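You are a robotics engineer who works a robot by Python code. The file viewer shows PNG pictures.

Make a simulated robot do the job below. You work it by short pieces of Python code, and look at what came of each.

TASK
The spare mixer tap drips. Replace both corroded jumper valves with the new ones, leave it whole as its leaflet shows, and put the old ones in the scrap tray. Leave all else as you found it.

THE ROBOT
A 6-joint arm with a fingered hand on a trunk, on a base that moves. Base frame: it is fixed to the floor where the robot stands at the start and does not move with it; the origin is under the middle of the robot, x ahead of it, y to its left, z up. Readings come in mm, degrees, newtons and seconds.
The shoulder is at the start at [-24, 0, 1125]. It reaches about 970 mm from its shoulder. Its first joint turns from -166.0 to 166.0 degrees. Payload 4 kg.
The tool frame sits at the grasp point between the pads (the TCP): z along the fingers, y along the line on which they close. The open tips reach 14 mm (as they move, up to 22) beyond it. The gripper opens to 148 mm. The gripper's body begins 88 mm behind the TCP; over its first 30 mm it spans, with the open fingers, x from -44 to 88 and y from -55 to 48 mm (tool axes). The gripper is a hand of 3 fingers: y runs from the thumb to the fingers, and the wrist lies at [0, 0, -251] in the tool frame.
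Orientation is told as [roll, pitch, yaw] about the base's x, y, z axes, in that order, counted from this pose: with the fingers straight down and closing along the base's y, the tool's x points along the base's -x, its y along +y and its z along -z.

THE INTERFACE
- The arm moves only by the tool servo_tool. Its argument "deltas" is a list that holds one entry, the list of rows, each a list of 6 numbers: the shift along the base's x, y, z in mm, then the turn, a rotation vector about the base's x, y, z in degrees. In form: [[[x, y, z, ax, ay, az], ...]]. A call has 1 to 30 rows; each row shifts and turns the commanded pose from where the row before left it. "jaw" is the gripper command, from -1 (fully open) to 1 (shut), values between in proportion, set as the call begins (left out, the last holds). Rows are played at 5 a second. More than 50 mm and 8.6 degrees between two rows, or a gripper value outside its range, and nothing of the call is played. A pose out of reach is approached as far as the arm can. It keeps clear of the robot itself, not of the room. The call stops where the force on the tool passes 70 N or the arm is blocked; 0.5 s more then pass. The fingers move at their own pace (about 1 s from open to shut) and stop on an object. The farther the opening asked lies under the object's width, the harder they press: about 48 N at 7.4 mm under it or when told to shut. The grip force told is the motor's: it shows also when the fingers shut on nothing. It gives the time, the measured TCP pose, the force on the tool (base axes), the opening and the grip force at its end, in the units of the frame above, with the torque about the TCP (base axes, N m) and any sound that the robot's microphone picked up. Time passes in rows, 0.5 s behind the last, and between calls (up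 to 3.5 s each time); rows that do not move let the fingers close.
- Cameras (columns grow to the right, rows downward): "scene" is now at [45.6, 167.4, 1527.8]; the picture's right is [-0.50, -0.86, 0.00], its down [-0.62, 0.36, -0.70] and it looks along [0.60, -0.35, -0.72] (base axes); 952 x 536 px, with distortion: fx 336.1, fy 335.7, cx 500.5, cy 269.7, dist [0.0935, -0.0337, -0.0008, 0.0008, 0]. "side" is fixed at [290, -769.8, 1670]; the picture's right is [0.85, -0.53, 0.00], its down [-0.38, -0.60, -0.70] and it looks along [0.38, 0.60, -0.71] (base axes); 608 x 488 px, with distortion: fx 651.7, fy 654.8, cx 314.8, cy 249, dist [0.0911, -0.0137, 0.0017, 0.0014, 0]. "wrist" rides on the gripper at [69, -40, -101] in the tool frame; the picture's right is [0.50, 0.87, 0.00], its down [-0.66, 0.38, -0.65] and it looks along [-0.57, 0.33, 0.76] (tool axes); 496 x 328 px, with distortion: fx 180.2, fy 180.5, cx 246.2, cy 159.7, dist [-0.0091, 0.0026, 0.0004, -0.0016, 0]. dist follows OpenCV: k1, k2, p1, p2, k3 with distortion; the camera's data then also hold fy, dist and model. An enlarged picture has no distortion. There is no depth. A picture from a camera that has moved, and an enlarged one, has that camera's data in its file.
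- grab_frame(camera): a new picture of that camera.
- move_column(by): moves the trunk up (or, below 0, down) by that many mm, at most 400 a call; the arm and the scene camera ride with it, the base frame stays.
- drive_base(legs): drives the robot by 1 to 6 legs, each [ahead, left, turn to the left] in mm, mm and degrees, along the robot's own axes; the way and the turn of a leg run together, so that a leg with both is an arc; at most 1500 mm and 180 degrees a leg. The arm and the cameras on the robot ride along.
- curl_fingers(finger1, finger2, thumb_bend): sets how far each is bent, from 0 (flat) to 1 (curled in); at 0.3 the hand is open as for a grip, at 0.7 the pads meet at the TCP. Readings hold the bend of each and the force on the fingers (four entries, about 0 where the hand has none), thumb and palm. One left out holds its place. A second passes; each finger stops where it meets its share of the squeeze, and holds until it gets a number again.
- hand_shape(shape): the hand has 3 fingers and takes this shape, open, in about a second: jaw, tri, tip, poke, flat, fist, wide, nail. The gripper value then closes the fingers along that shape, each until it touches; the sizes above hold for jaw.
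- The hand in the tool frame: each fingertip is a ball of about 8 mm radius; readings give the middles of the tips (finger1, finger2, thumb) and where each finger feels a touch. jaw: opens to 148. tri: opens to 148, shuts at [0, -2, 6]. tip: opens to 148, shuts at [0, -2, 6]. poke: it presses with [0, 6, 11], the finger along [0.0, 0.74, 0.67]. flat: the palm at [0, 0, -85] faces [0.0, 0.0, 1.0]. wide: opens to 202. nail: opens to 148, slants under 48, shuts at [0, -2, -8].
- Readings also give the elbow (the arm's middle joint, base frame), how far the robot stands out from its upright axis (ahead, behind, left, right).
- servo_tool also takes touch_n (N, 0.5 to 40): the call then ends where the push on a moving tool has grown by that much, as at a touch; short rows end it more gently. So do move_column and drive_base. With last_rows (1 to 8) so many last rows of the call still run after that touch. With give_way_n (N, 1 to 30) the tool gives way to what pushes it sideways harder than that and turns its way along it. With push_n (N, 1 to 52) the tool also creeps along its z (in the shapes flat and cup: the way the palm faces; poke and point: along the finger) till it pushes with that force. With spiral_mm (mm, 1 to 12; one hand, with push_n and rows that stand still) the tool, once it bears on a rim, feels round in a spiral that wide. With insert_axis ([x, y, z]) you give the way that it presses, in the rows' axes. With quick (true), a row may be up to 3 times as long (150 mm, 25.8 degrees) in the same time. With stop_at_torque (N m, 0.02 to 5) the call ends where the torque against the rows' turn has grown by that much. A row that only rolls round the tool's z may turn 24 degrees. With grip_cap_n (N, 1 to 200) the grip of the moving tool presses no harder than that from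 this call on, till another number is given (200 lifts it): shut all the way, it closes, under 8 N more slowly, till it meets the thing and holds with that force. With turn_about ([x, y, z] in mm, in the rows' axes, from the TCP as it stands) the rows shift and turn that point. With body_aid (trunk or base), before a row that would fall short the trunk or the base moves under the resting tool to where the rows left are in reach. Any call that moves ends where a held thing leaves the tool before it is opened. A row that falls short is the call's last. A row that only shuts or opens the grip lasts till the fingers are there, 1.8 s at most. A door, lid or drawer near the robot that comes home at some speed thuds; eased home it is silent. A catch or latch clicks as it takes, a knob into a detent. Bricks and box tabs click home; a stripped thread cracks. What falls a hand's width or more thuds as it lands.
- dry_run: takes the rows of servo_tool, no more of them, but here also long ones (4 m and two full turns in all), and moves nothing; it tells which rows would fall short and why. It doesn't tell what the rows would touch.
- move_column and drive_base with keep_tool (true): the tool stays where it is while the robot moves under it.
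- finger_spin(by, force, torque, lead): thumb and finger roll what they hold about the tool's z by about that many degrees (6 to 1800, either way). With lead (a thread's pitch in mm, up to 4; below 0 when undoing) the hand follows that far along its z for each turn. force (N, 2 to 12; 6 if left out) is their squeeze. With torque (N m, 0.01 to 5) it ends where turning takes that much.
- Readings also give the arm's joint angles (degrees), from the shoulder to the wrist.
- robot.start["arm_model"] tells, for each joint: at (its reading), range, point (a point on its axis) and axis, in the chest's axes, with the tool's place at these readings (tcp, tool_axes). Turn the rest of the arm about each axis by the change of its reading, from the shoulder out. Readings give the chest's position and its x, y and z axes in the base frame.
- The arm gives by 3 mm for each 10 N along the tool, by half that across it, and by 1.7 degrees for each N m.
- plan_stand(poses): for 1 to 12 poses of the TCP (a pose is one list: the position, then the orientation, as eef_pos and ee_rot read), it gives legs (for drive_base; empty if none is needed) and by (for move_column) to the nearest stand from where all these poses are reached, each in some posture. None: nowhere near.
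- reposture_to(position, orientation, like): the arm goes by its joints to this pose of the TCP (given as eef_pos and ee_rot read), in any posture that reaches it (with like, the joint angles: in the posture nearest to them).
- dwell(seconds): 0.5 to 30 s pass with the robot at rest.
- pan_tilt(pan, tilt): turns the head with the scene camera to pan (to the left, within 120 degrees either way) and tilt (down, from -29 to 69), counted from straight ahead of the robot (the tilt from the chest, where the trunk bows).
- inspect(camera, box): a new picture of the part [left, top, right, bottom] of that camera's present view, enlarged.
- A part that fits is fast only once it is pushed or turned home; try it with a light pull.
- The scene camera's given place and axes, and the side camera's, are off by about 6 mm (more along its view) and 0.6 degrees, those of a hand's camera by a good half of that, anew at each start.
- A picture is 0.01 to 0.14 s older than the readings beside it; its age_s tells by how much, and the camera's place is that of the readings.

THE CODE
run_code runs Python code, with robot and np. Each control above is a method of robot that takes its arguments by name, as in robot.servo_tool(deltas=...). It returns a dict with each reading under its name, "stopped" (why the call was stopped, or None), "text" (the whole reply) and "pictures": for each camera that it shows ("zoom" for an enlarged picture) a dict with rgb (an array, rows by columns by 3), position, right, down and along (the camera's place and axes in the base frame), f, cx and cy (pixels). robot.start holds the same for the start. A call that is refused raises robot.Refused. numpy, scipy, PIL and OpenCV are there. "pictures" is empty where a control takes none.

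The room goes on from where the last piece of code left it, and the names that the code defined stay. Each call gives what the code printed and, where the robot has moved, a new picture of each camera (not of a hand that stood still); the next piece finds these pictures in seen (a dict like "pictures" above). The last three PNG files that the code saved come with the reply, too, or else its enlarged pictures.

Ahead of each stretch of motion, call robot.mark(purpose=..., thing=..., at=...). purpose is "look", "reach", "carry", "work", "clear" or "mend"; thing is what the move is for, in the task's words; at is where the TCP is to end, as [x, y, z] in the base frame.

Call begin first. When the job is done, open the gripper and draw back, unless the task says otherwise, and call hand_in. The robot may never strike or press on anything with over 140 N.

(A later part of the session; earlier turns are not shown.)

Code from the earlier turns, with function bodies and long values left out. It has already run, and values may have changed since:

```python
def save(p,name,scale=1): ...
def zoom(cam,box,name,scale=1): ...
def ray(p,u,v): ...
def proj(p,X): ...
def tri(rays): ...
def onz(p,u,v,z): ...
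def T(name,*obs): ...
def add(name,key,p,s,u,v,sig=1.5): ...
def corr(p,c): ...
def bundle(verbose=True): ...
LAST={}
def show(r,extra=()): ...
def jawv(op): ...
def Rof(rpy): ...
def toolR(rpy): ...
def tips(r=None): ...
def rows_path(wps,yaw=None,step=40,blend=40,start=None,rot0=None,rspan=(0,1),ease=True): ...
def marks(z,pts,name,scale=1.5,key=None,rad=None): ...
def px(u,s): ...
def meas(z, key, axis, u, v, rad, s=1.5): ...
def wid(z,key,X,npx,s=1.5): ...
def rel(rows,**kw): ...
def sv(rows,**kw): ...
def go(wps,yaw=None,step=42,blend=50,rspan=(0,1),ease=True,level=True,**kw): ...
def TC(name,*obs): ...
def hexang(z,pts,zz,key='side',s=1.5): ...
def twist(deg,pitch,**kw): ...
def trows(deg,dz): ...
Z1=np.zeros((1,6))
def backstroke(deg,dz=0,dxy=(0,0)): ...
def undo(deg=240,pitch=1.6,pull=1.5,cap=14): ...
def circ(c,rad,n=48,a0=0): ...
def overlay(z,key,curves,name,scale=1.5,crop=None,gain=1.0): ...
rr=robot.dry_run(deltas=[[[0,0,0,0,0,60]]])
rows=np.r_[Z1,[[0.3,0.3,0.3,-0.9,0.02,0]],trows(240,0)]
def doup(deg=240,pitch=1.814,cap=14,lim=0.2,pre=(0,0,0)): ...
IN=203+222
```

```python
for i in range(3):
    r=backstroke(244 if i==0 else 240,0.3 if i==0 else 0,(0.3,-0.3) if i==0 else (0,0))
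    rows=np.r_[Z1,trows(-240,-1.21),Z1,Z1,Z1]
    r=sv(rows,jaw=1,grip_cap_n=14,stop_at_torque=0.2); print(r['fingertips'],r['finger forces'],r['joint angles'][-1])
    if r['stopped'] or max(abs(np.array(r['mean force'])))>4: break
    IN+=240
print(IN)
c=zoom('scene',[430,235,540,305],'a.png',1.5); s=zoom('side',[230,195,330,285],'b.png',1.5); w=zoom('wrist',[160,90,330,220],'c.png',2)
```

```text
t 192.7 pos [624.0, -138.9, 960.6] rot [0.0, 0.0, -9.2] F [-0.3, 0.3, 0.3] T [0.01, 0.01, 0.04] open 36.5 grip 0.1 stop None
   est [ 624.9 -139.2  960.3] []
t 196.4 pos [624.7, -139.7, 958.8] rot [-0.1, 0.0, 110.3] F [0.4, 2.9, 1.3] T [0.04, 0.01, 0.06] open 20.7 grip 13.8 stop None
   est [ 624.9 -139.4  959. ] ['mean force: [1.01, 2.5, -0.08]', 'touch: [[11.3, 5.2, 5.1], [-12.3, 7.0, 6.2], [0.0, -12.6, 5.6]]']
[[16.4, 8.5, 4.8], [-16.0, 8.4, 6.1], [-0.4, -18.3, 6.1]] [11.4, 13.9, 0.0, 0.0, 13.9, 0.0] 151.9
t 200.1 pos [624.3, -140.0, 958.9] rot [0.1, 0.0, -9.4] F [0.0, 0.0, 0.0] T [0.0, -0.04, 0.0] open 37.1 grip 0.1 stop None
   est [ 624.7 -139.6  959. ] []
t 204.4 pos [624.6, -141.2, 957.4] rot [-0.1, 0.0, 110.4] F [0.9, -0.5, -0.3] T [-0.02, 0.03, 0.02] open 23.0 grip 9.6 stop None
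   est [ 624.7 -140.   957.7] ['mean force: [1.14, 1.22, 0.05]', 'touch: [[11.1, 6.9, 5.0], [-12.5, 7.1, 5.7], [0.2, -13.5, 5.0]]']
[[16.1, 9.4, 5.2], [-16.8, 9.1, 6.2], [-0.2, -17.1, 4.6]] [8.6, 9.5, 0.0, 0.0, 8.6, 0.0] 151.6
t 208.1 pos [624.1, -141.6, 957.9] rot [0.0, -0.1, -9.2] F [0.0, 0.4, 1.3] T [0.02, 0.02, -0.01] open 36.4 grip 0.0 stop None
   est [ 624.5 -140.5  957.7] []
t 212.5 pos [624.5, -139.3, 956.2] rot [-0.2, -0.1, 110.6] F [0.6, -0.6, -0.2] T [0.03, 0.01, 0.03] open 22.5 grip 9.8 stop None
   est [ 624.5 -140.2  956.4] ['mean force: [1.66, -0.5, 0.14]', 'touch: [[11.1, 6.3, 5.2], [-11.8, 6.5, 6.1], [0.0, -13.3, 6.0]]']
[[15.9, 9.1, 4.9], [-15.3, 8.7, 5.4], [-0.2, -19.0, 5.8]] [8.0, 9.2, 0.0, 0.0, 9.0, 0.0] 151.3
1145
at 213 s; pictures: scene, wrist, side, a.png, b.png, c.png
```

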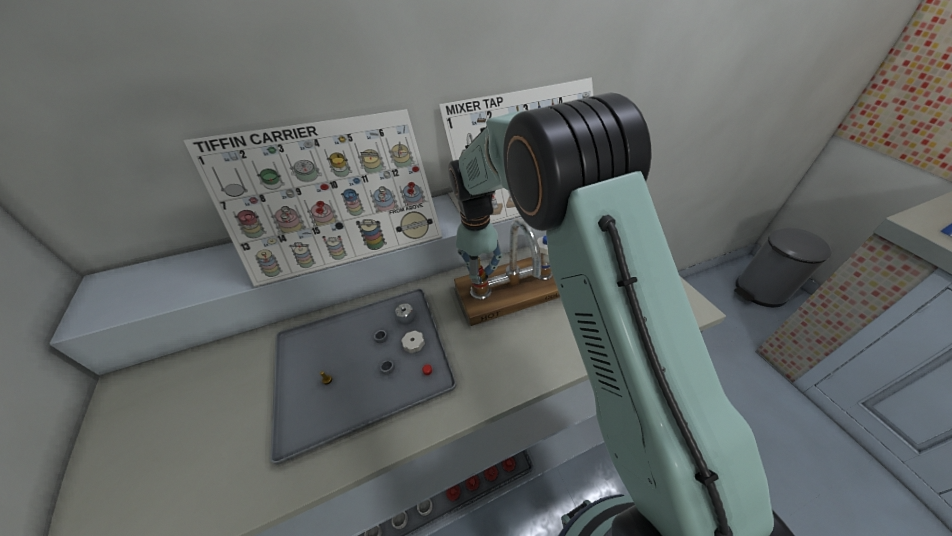

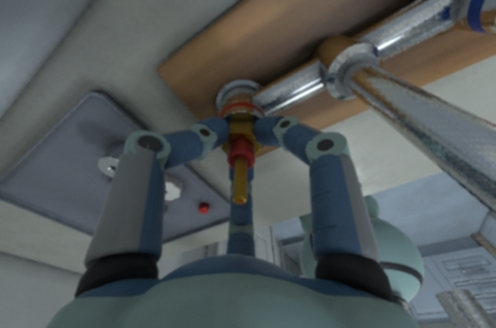

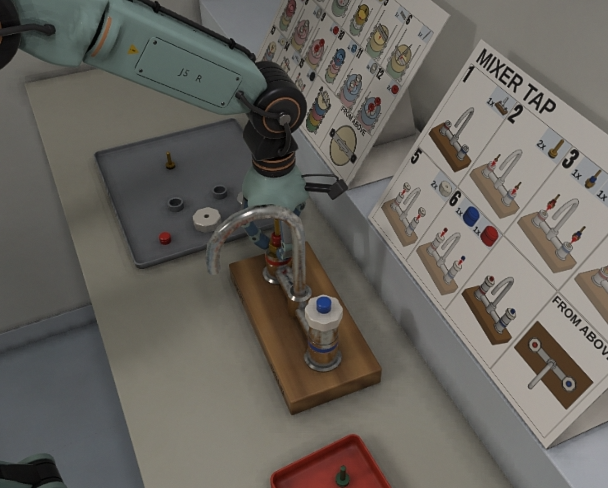

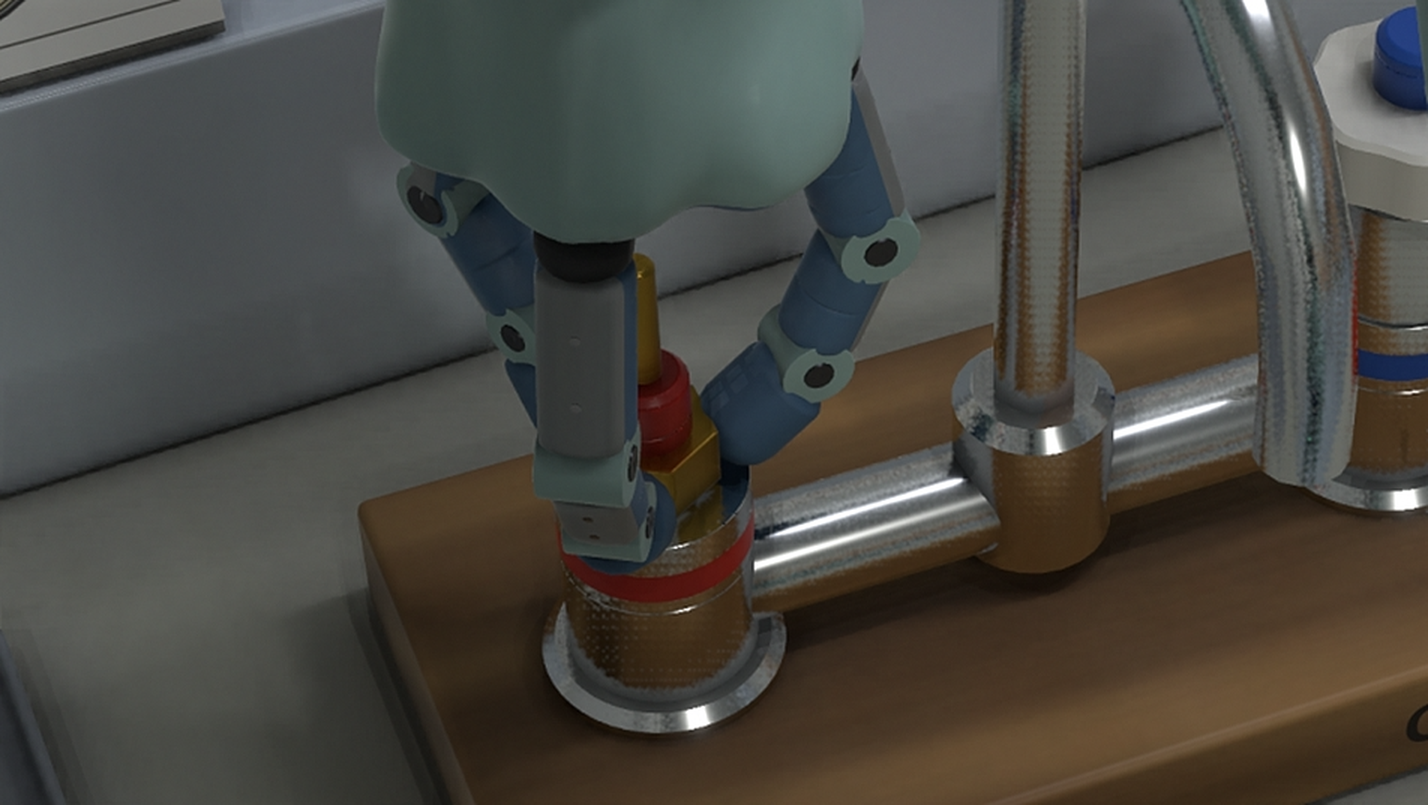

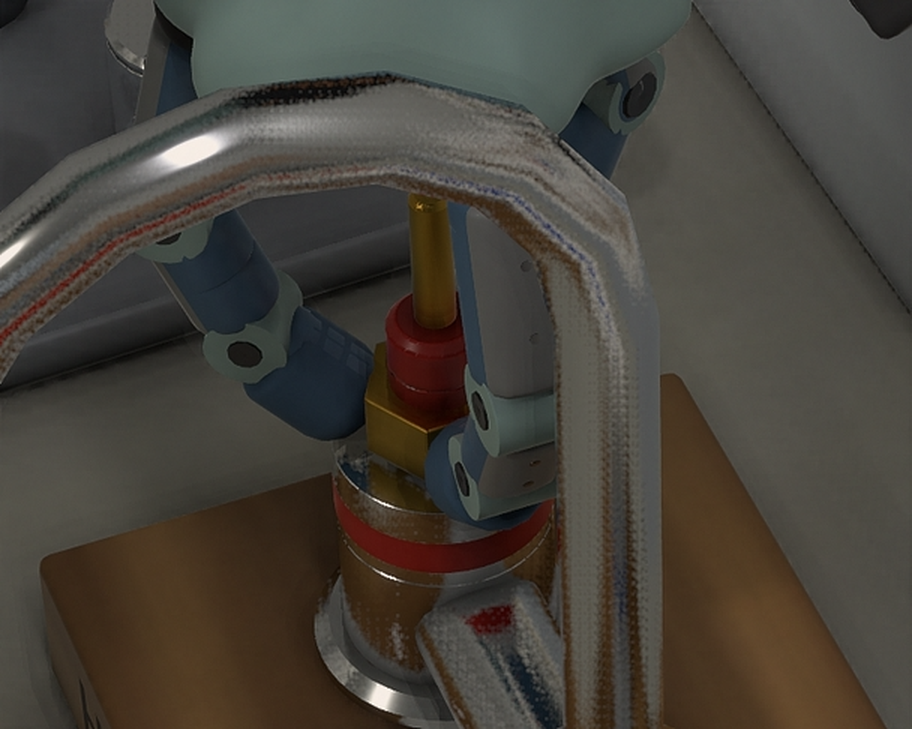

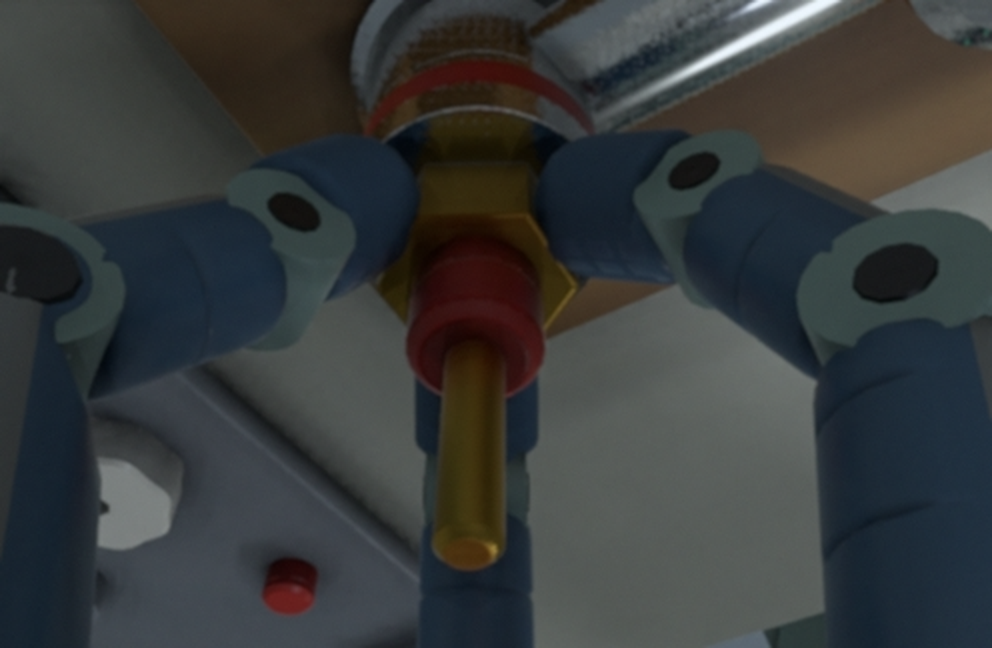

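```python
r=backstroke(241,0.3,(0.4,0.0))
rows=np.r_[Z1,trows(-200,-1.0),np.tile([0,0,-0.025,0,0,-5],(10,1))]
r=sv(rows,jaw=1,grip_cap_n=25,stop_at_torque=0.25); print(r['fingertips'],r['finger forces'],r['joint angles'][-1])
c=zoom('scene',[430,235,540,305],'a.png',1.5); s=zoom('side',[230,195,330,285],'b.png',1.5); w=zoom('wrist',[160,90,330,220],'c.png',2)
```

```text
t 216.2 pos [624.9, -139.2, 956.0] rot [0.0, 0.0, -8.3] F [-0.2, -0.1, 0.6] T [0.01, -0.02, 0.01] open 35.8 grip 0.0 stop None
   est [ 624.9 -139.9  956.5] []
t 221.6 pos [623.8, -139.3, 954.5] rot [0.0, 0.0, 101.6] F [1.4, 2.9, -0.7] T [0.01, 0.04, 0.11] open 22.0 grip 25.2 stop None
   est [ 624.6 -139.7  955. ] ['touch: [[11.8, 6.0, 6.9], [-10.9, 6.8, 6.9], [0.7, -13.0, 6.5]]']
[[15.8, 7.8, 4.9], [-14.8, 9.1, 4.3], [0.1, -17.5, 4.8]] [24.9, 26.3, 0.1, 0.0, 26.0, 0.0] 160.6
at 222 s; pictures: scene, wrist, side, a.png, b.png, c.png
```

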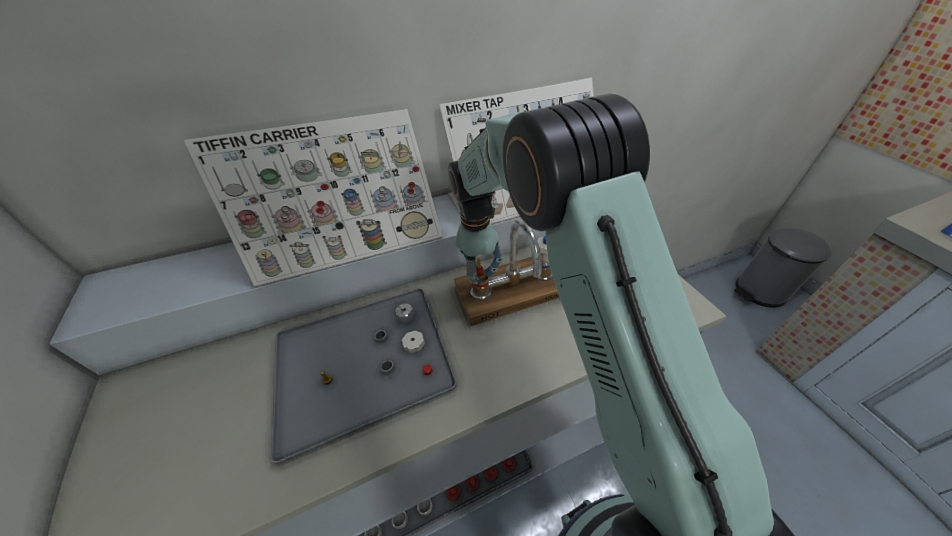

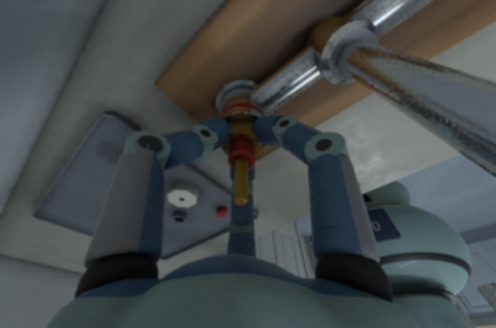

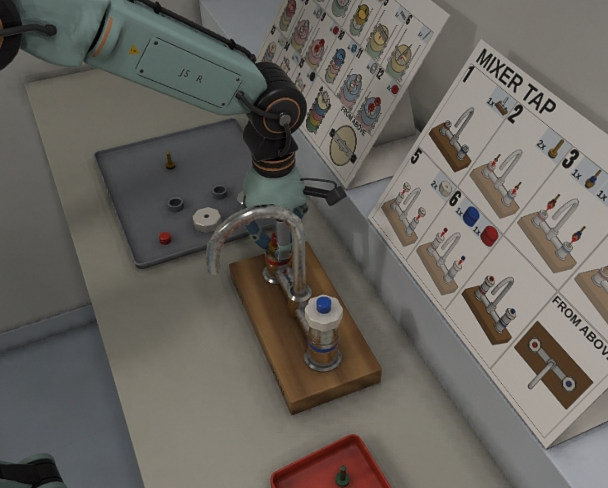

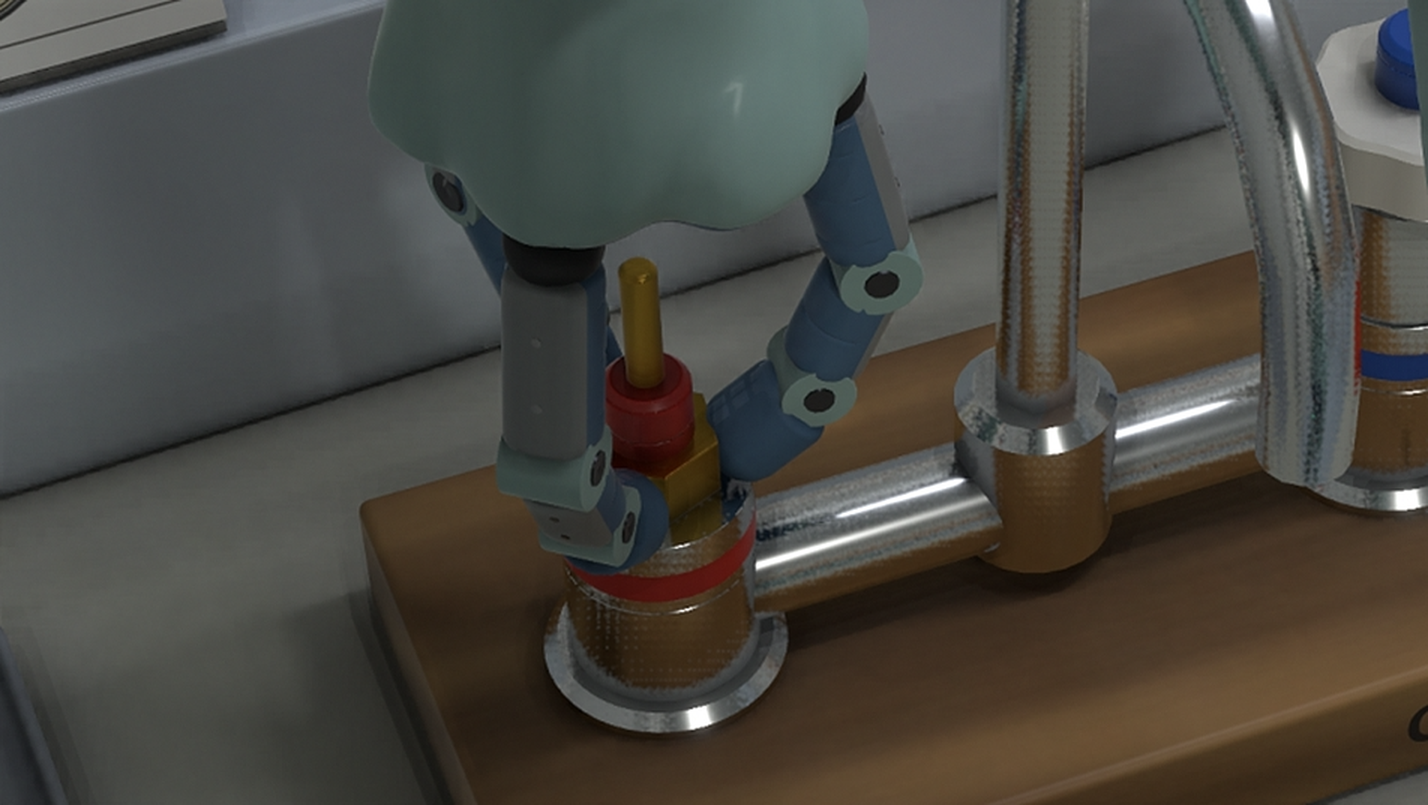

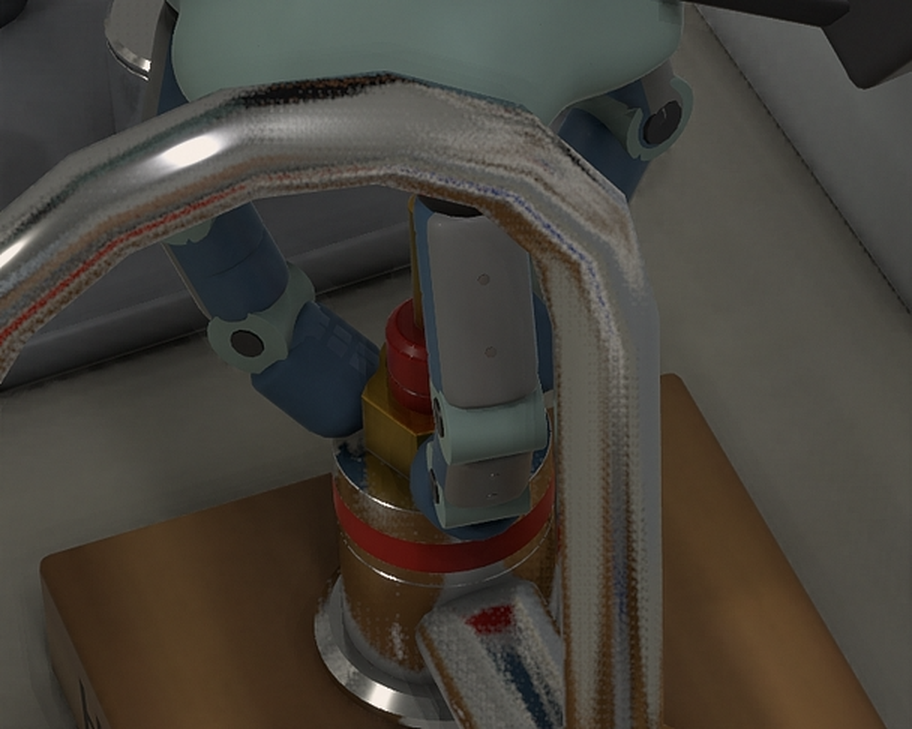

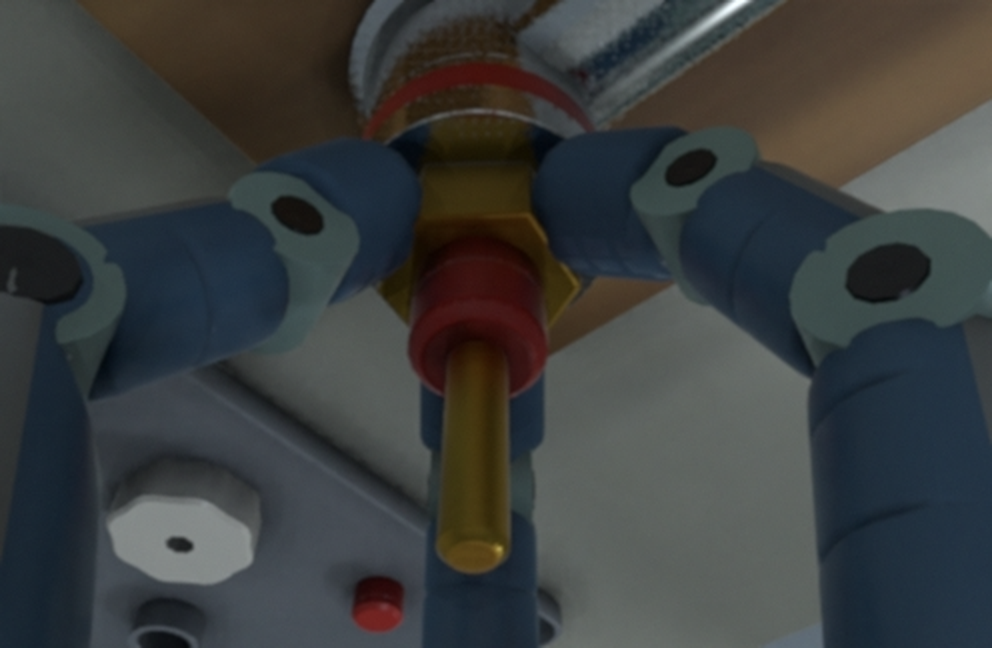

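```python
r=sv(np.r_[np.tile([0,0,-0.01,0,0,-2.0],(4,1)),Z1,Z1],stop_at_torque=0.22); print(r['fingertips'],r['finger forces'],r['joint angles'][-1])
s=zoom('side',[230,195,330,285],'b.png',1.5); w=zoom('wrist',[160,90,330,220],'c.png',2)
```

```text
t 222.8 pos [623.8, -139.5, 954.5] rot [0.2, -0.2, 93.9] F [0.7, 2.9, 0.0] T [0.08, 0.02, 0.12] open 22.3 grip 25.2 stop None
   est [ 624.3 -139.6  954.8] ['mean force: [0.6, 2.6, 0.17]', 'touch: [[12.0, 7.5, 6.0], [-12.6, 6.8, 7.2], [0.1, -14.8, 5.6]]']
[[15.0, 8.9, 5.0], [-14.8, 9.1, 4.3], [0.1, -17.5, 4.8]] [22.3, 28.2, 0.0, 0.0, 26.6, 0.0] 168.3
at 223 s; pictures: scene, wrist, side, b.png, c.png
```

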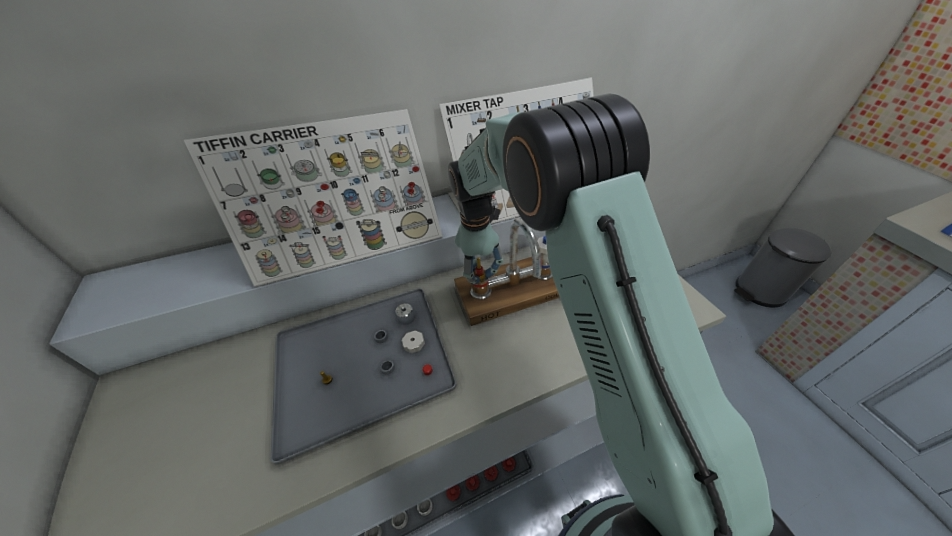

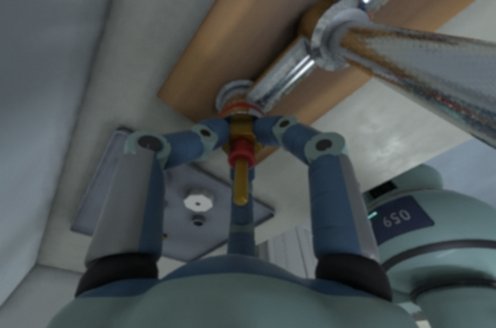

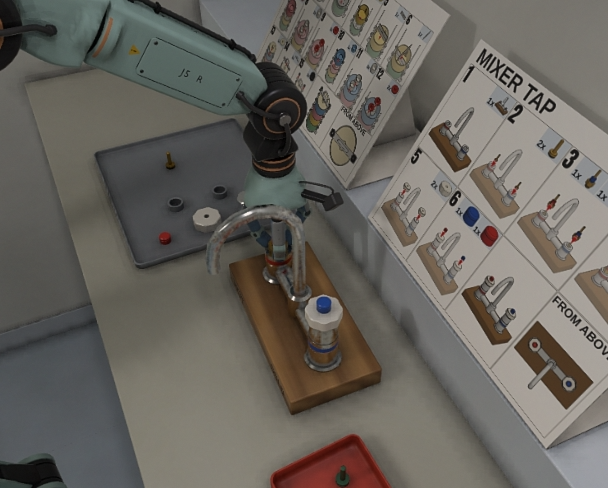

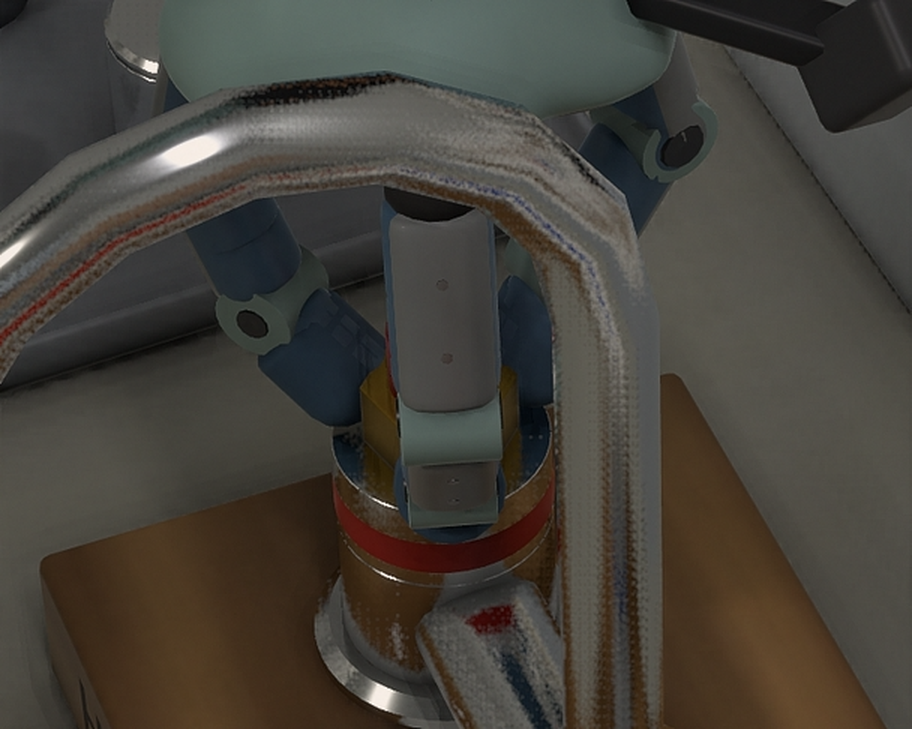

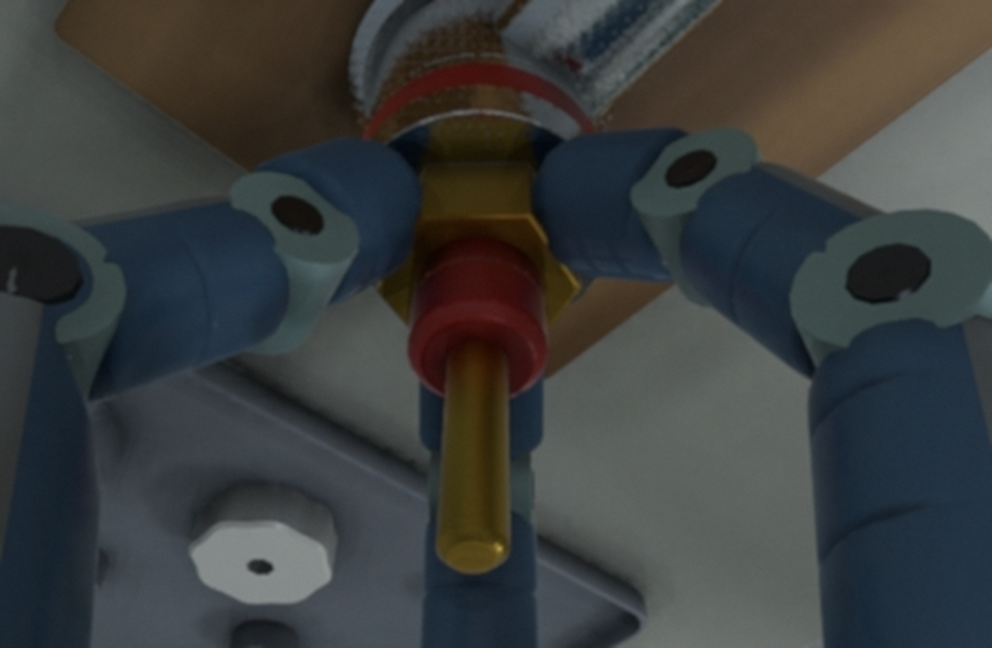

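```python
r=backstroke(123,0.4,(0.2,0.2))
rows=np.r_[Z1,Z1,Z1,np.tile([0,0,-0.02,0,0,-4],(25,1))]
r=sv(rows,jaw=1,grip_cap_n=27,stop_at_torque=0.27); print(r['fingertips'],r['finger forces'],r['joint angles'][-1])
c=zoom('scene',[430,235,540,305],'a.png',1.5); s=zoom('side',[230,195,330,285],'b.png',1.5); w=zoom('wrist',[160,90,330,220],'c.png',2)
```

```text
t 225.6 pos [624.7, -139.2, 956.8] rot [0.0, 0.1, -143.5] F [-1.0, -0.1, -0.6] T [-0.02, 0.02, 0.02] open 37.9 grip 0.1 stop None
   est [ 624.6 -139.4  955.7] []
t 232.0 pos [623.6, -140.5, 955.0] rot [-0.3, 0.1, 149.3] F [-1.1, 0.9, -0.1] T [-0.01, -0.01, 0.27] open 25.2 grip 27.3 stop stopped in row 21: the torque grew by the amount asked; the commanded pose is now the measured one
   est [ 624.3 -139.7  955. ] ['touch: [[12.6, 6.3, 4.8], [-9.8, 7.0, 5.2], [-0.2, -14.1, 4.0]]']
[[15.9, 8.2, 5.0], [-13.6, 8.4, 4.9], [-0.3, -17.8, 5.5]] [25.4, 24.0, 0.0, 0.0, 25.6, 0.0] 112.6
at 232 s; pictures: scene, wrist, side, a.png, b.png, c.png
```

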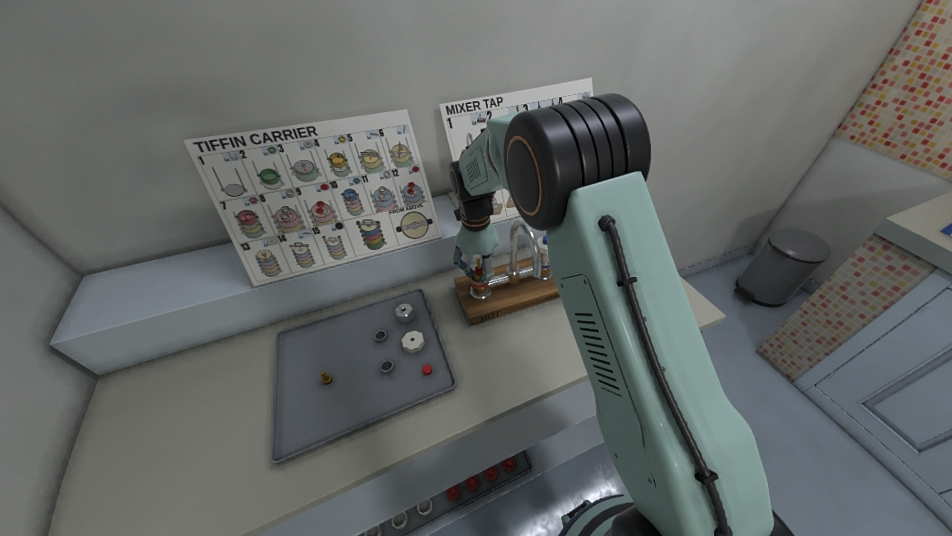

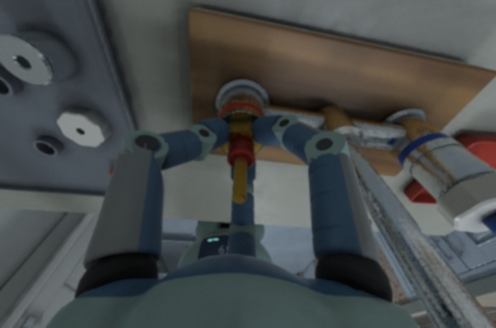

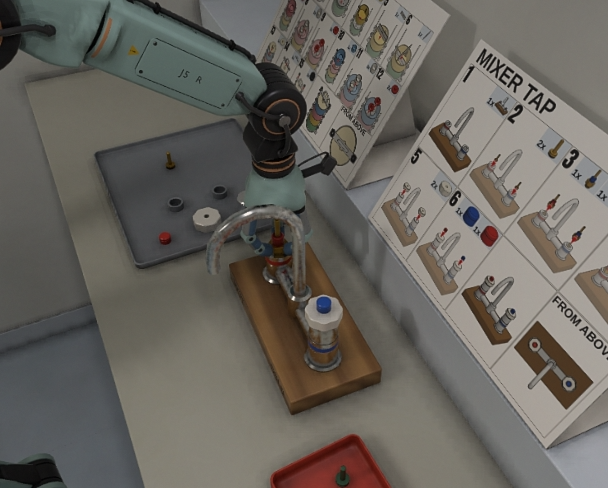

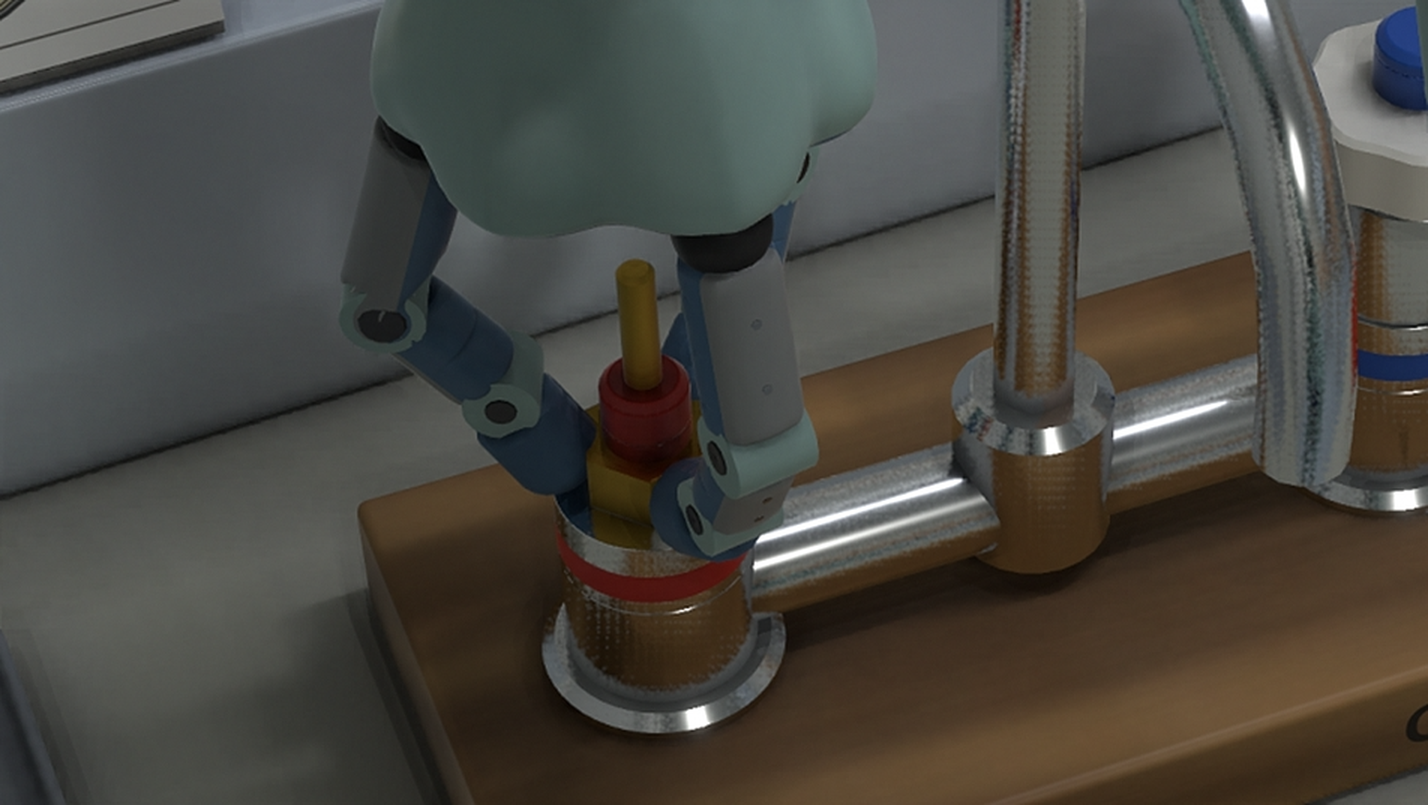

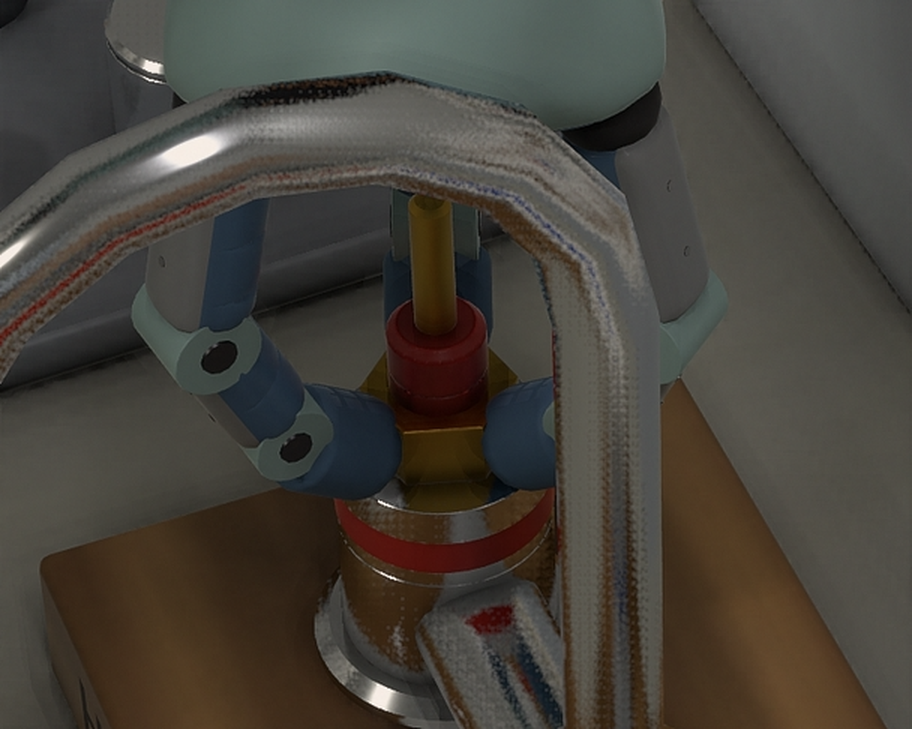

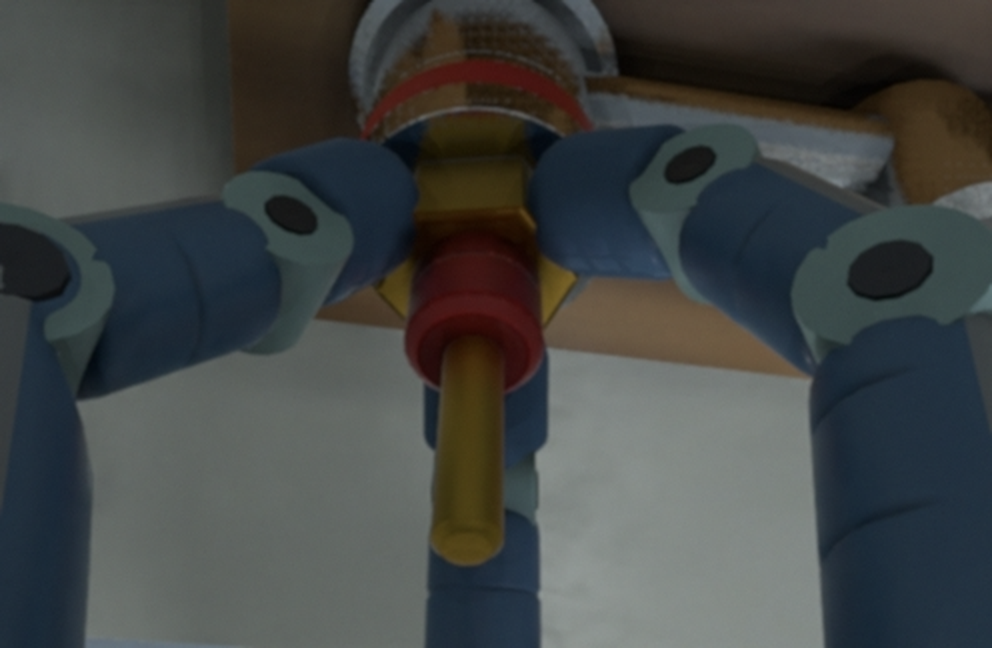

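```python
wPrev=w
r=sv(np.r_[np.tile([0,0,0,0,0,-1.2],(6,1)),Z1,Z1],grip_cap_n=29,stop_at_torque=0.13); print(r['fingertips'],r['finger forces'],r['joint angles'][-1])
s=zoom('side',[230,195,330,285],'b.png',1.5); w=zoom('wrist',[160,90,330,220],'c.png',2)
```

```text
t 233.8 pos [623.5, -140.5, 954.9] rot [-0.4, -0.1, 142.3] F [-0.4, -0.7, 0.1] T [-0.02, -0.03, 0.31] open 25.2 grip 29.1 stop None
   est [ 624.1 -139.9  955. ] ['mean force: [-0.08, -0.22, 0.11]', 'touch: [[12.2, 5.8, 5.2], [-9.9, 6.7, 5.4], [0.2, -13.7, 3.2]]']
[[15.9, 8.2, 5.0], [-13.6, 8.4, 4.9], [-0.4, -17.9, 3.7]] [27.2, 25.6, 0.0, 0.0, 27.6, 0.0] 119.5
at 234 s; pictures: scene, wrist, side, b.png, c.png
```

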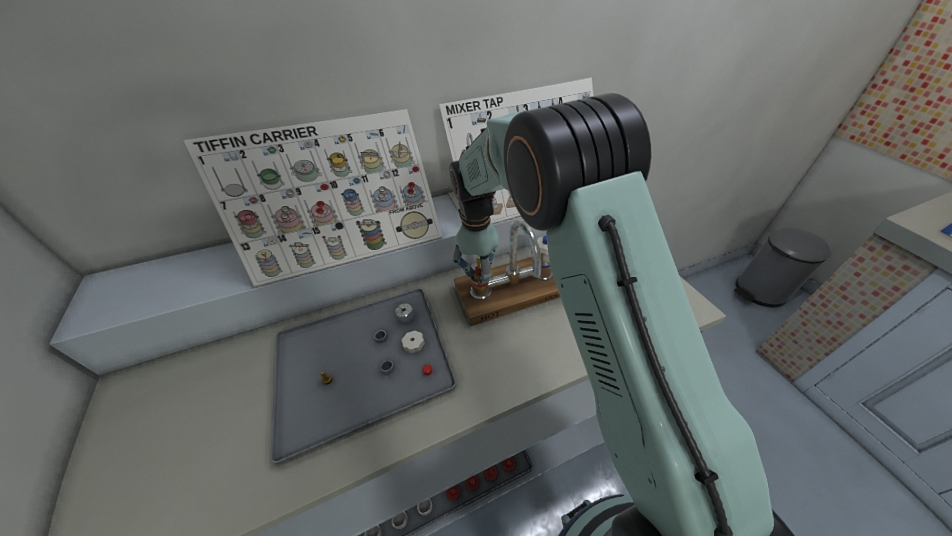

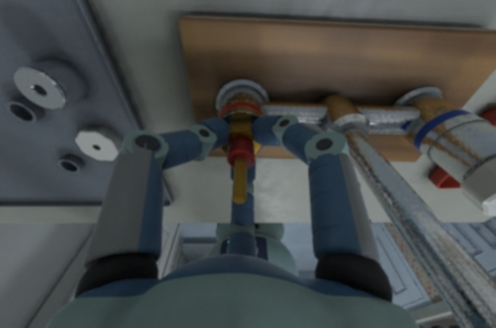

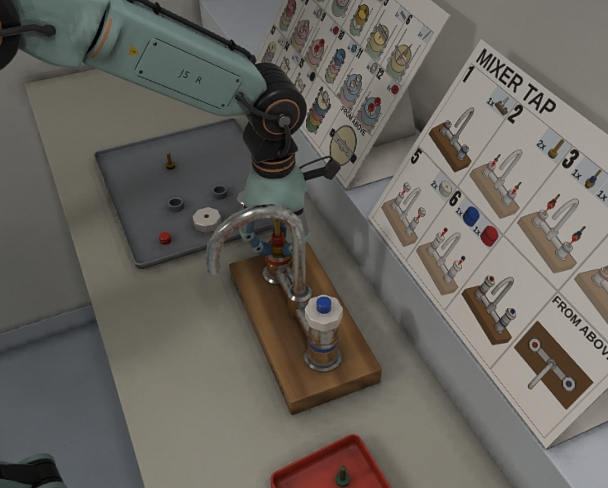

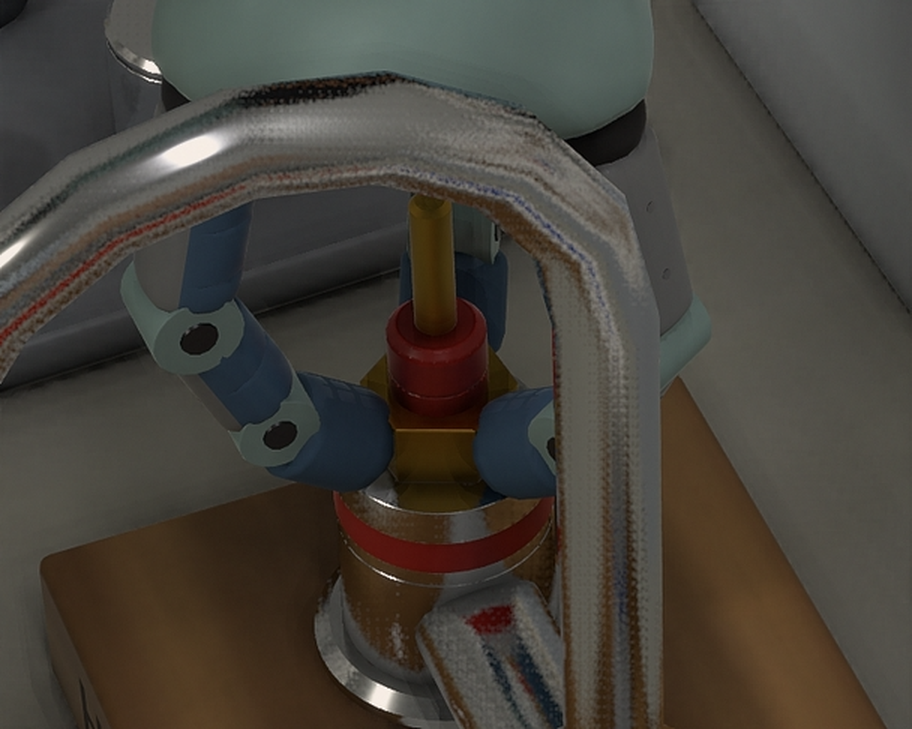

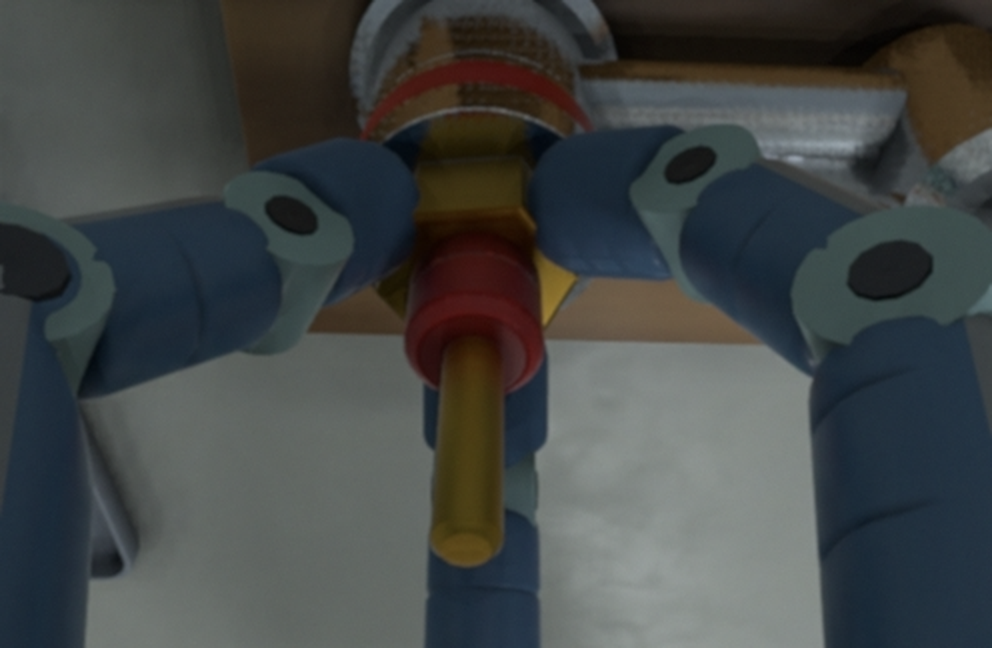

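```python
r=sv(np.r_[np.tile([0,0,-0.01,0,0,-2.0],(15,1)),Z1,Z1],stop_at_torque=0.13); print(r['fingertips'],r['finger forces'],r['joint angles'][-1])
s=zoom('side',[230,195,330,285],'b.png',1.5); w=zoom('wrist',[160,90,330,220],'c.png',2)
```

```text
t 234.8 pos [623.5, -140.4, 954.9] rot [-0.3, 0.0, 140.5] F [-0.7, 0.0, 0.3] T [0.0, -0.02, 0.37] open 25.2 grip 29.1 stop stopped in row 3: the torque grew by the amount asked; the commanded pose is now the measured one
   est [ 623.9 -140.1  954.9] ['touch: [[11.6, 6.1, 5.1], [-10.0, 6.7, 5.1], [1.8, -14.4, 3.8]]']
[[15.9, 8.2, 5.0], [-13.6, 8.4, 4.9], [-0.4, -17.9, 3.7]] [27.5, 26.1, 0.0, 0.0, 28.1, 0.1] 121.4
at 235 s; pictures: scene, wrist, side, b.png, c.png
```

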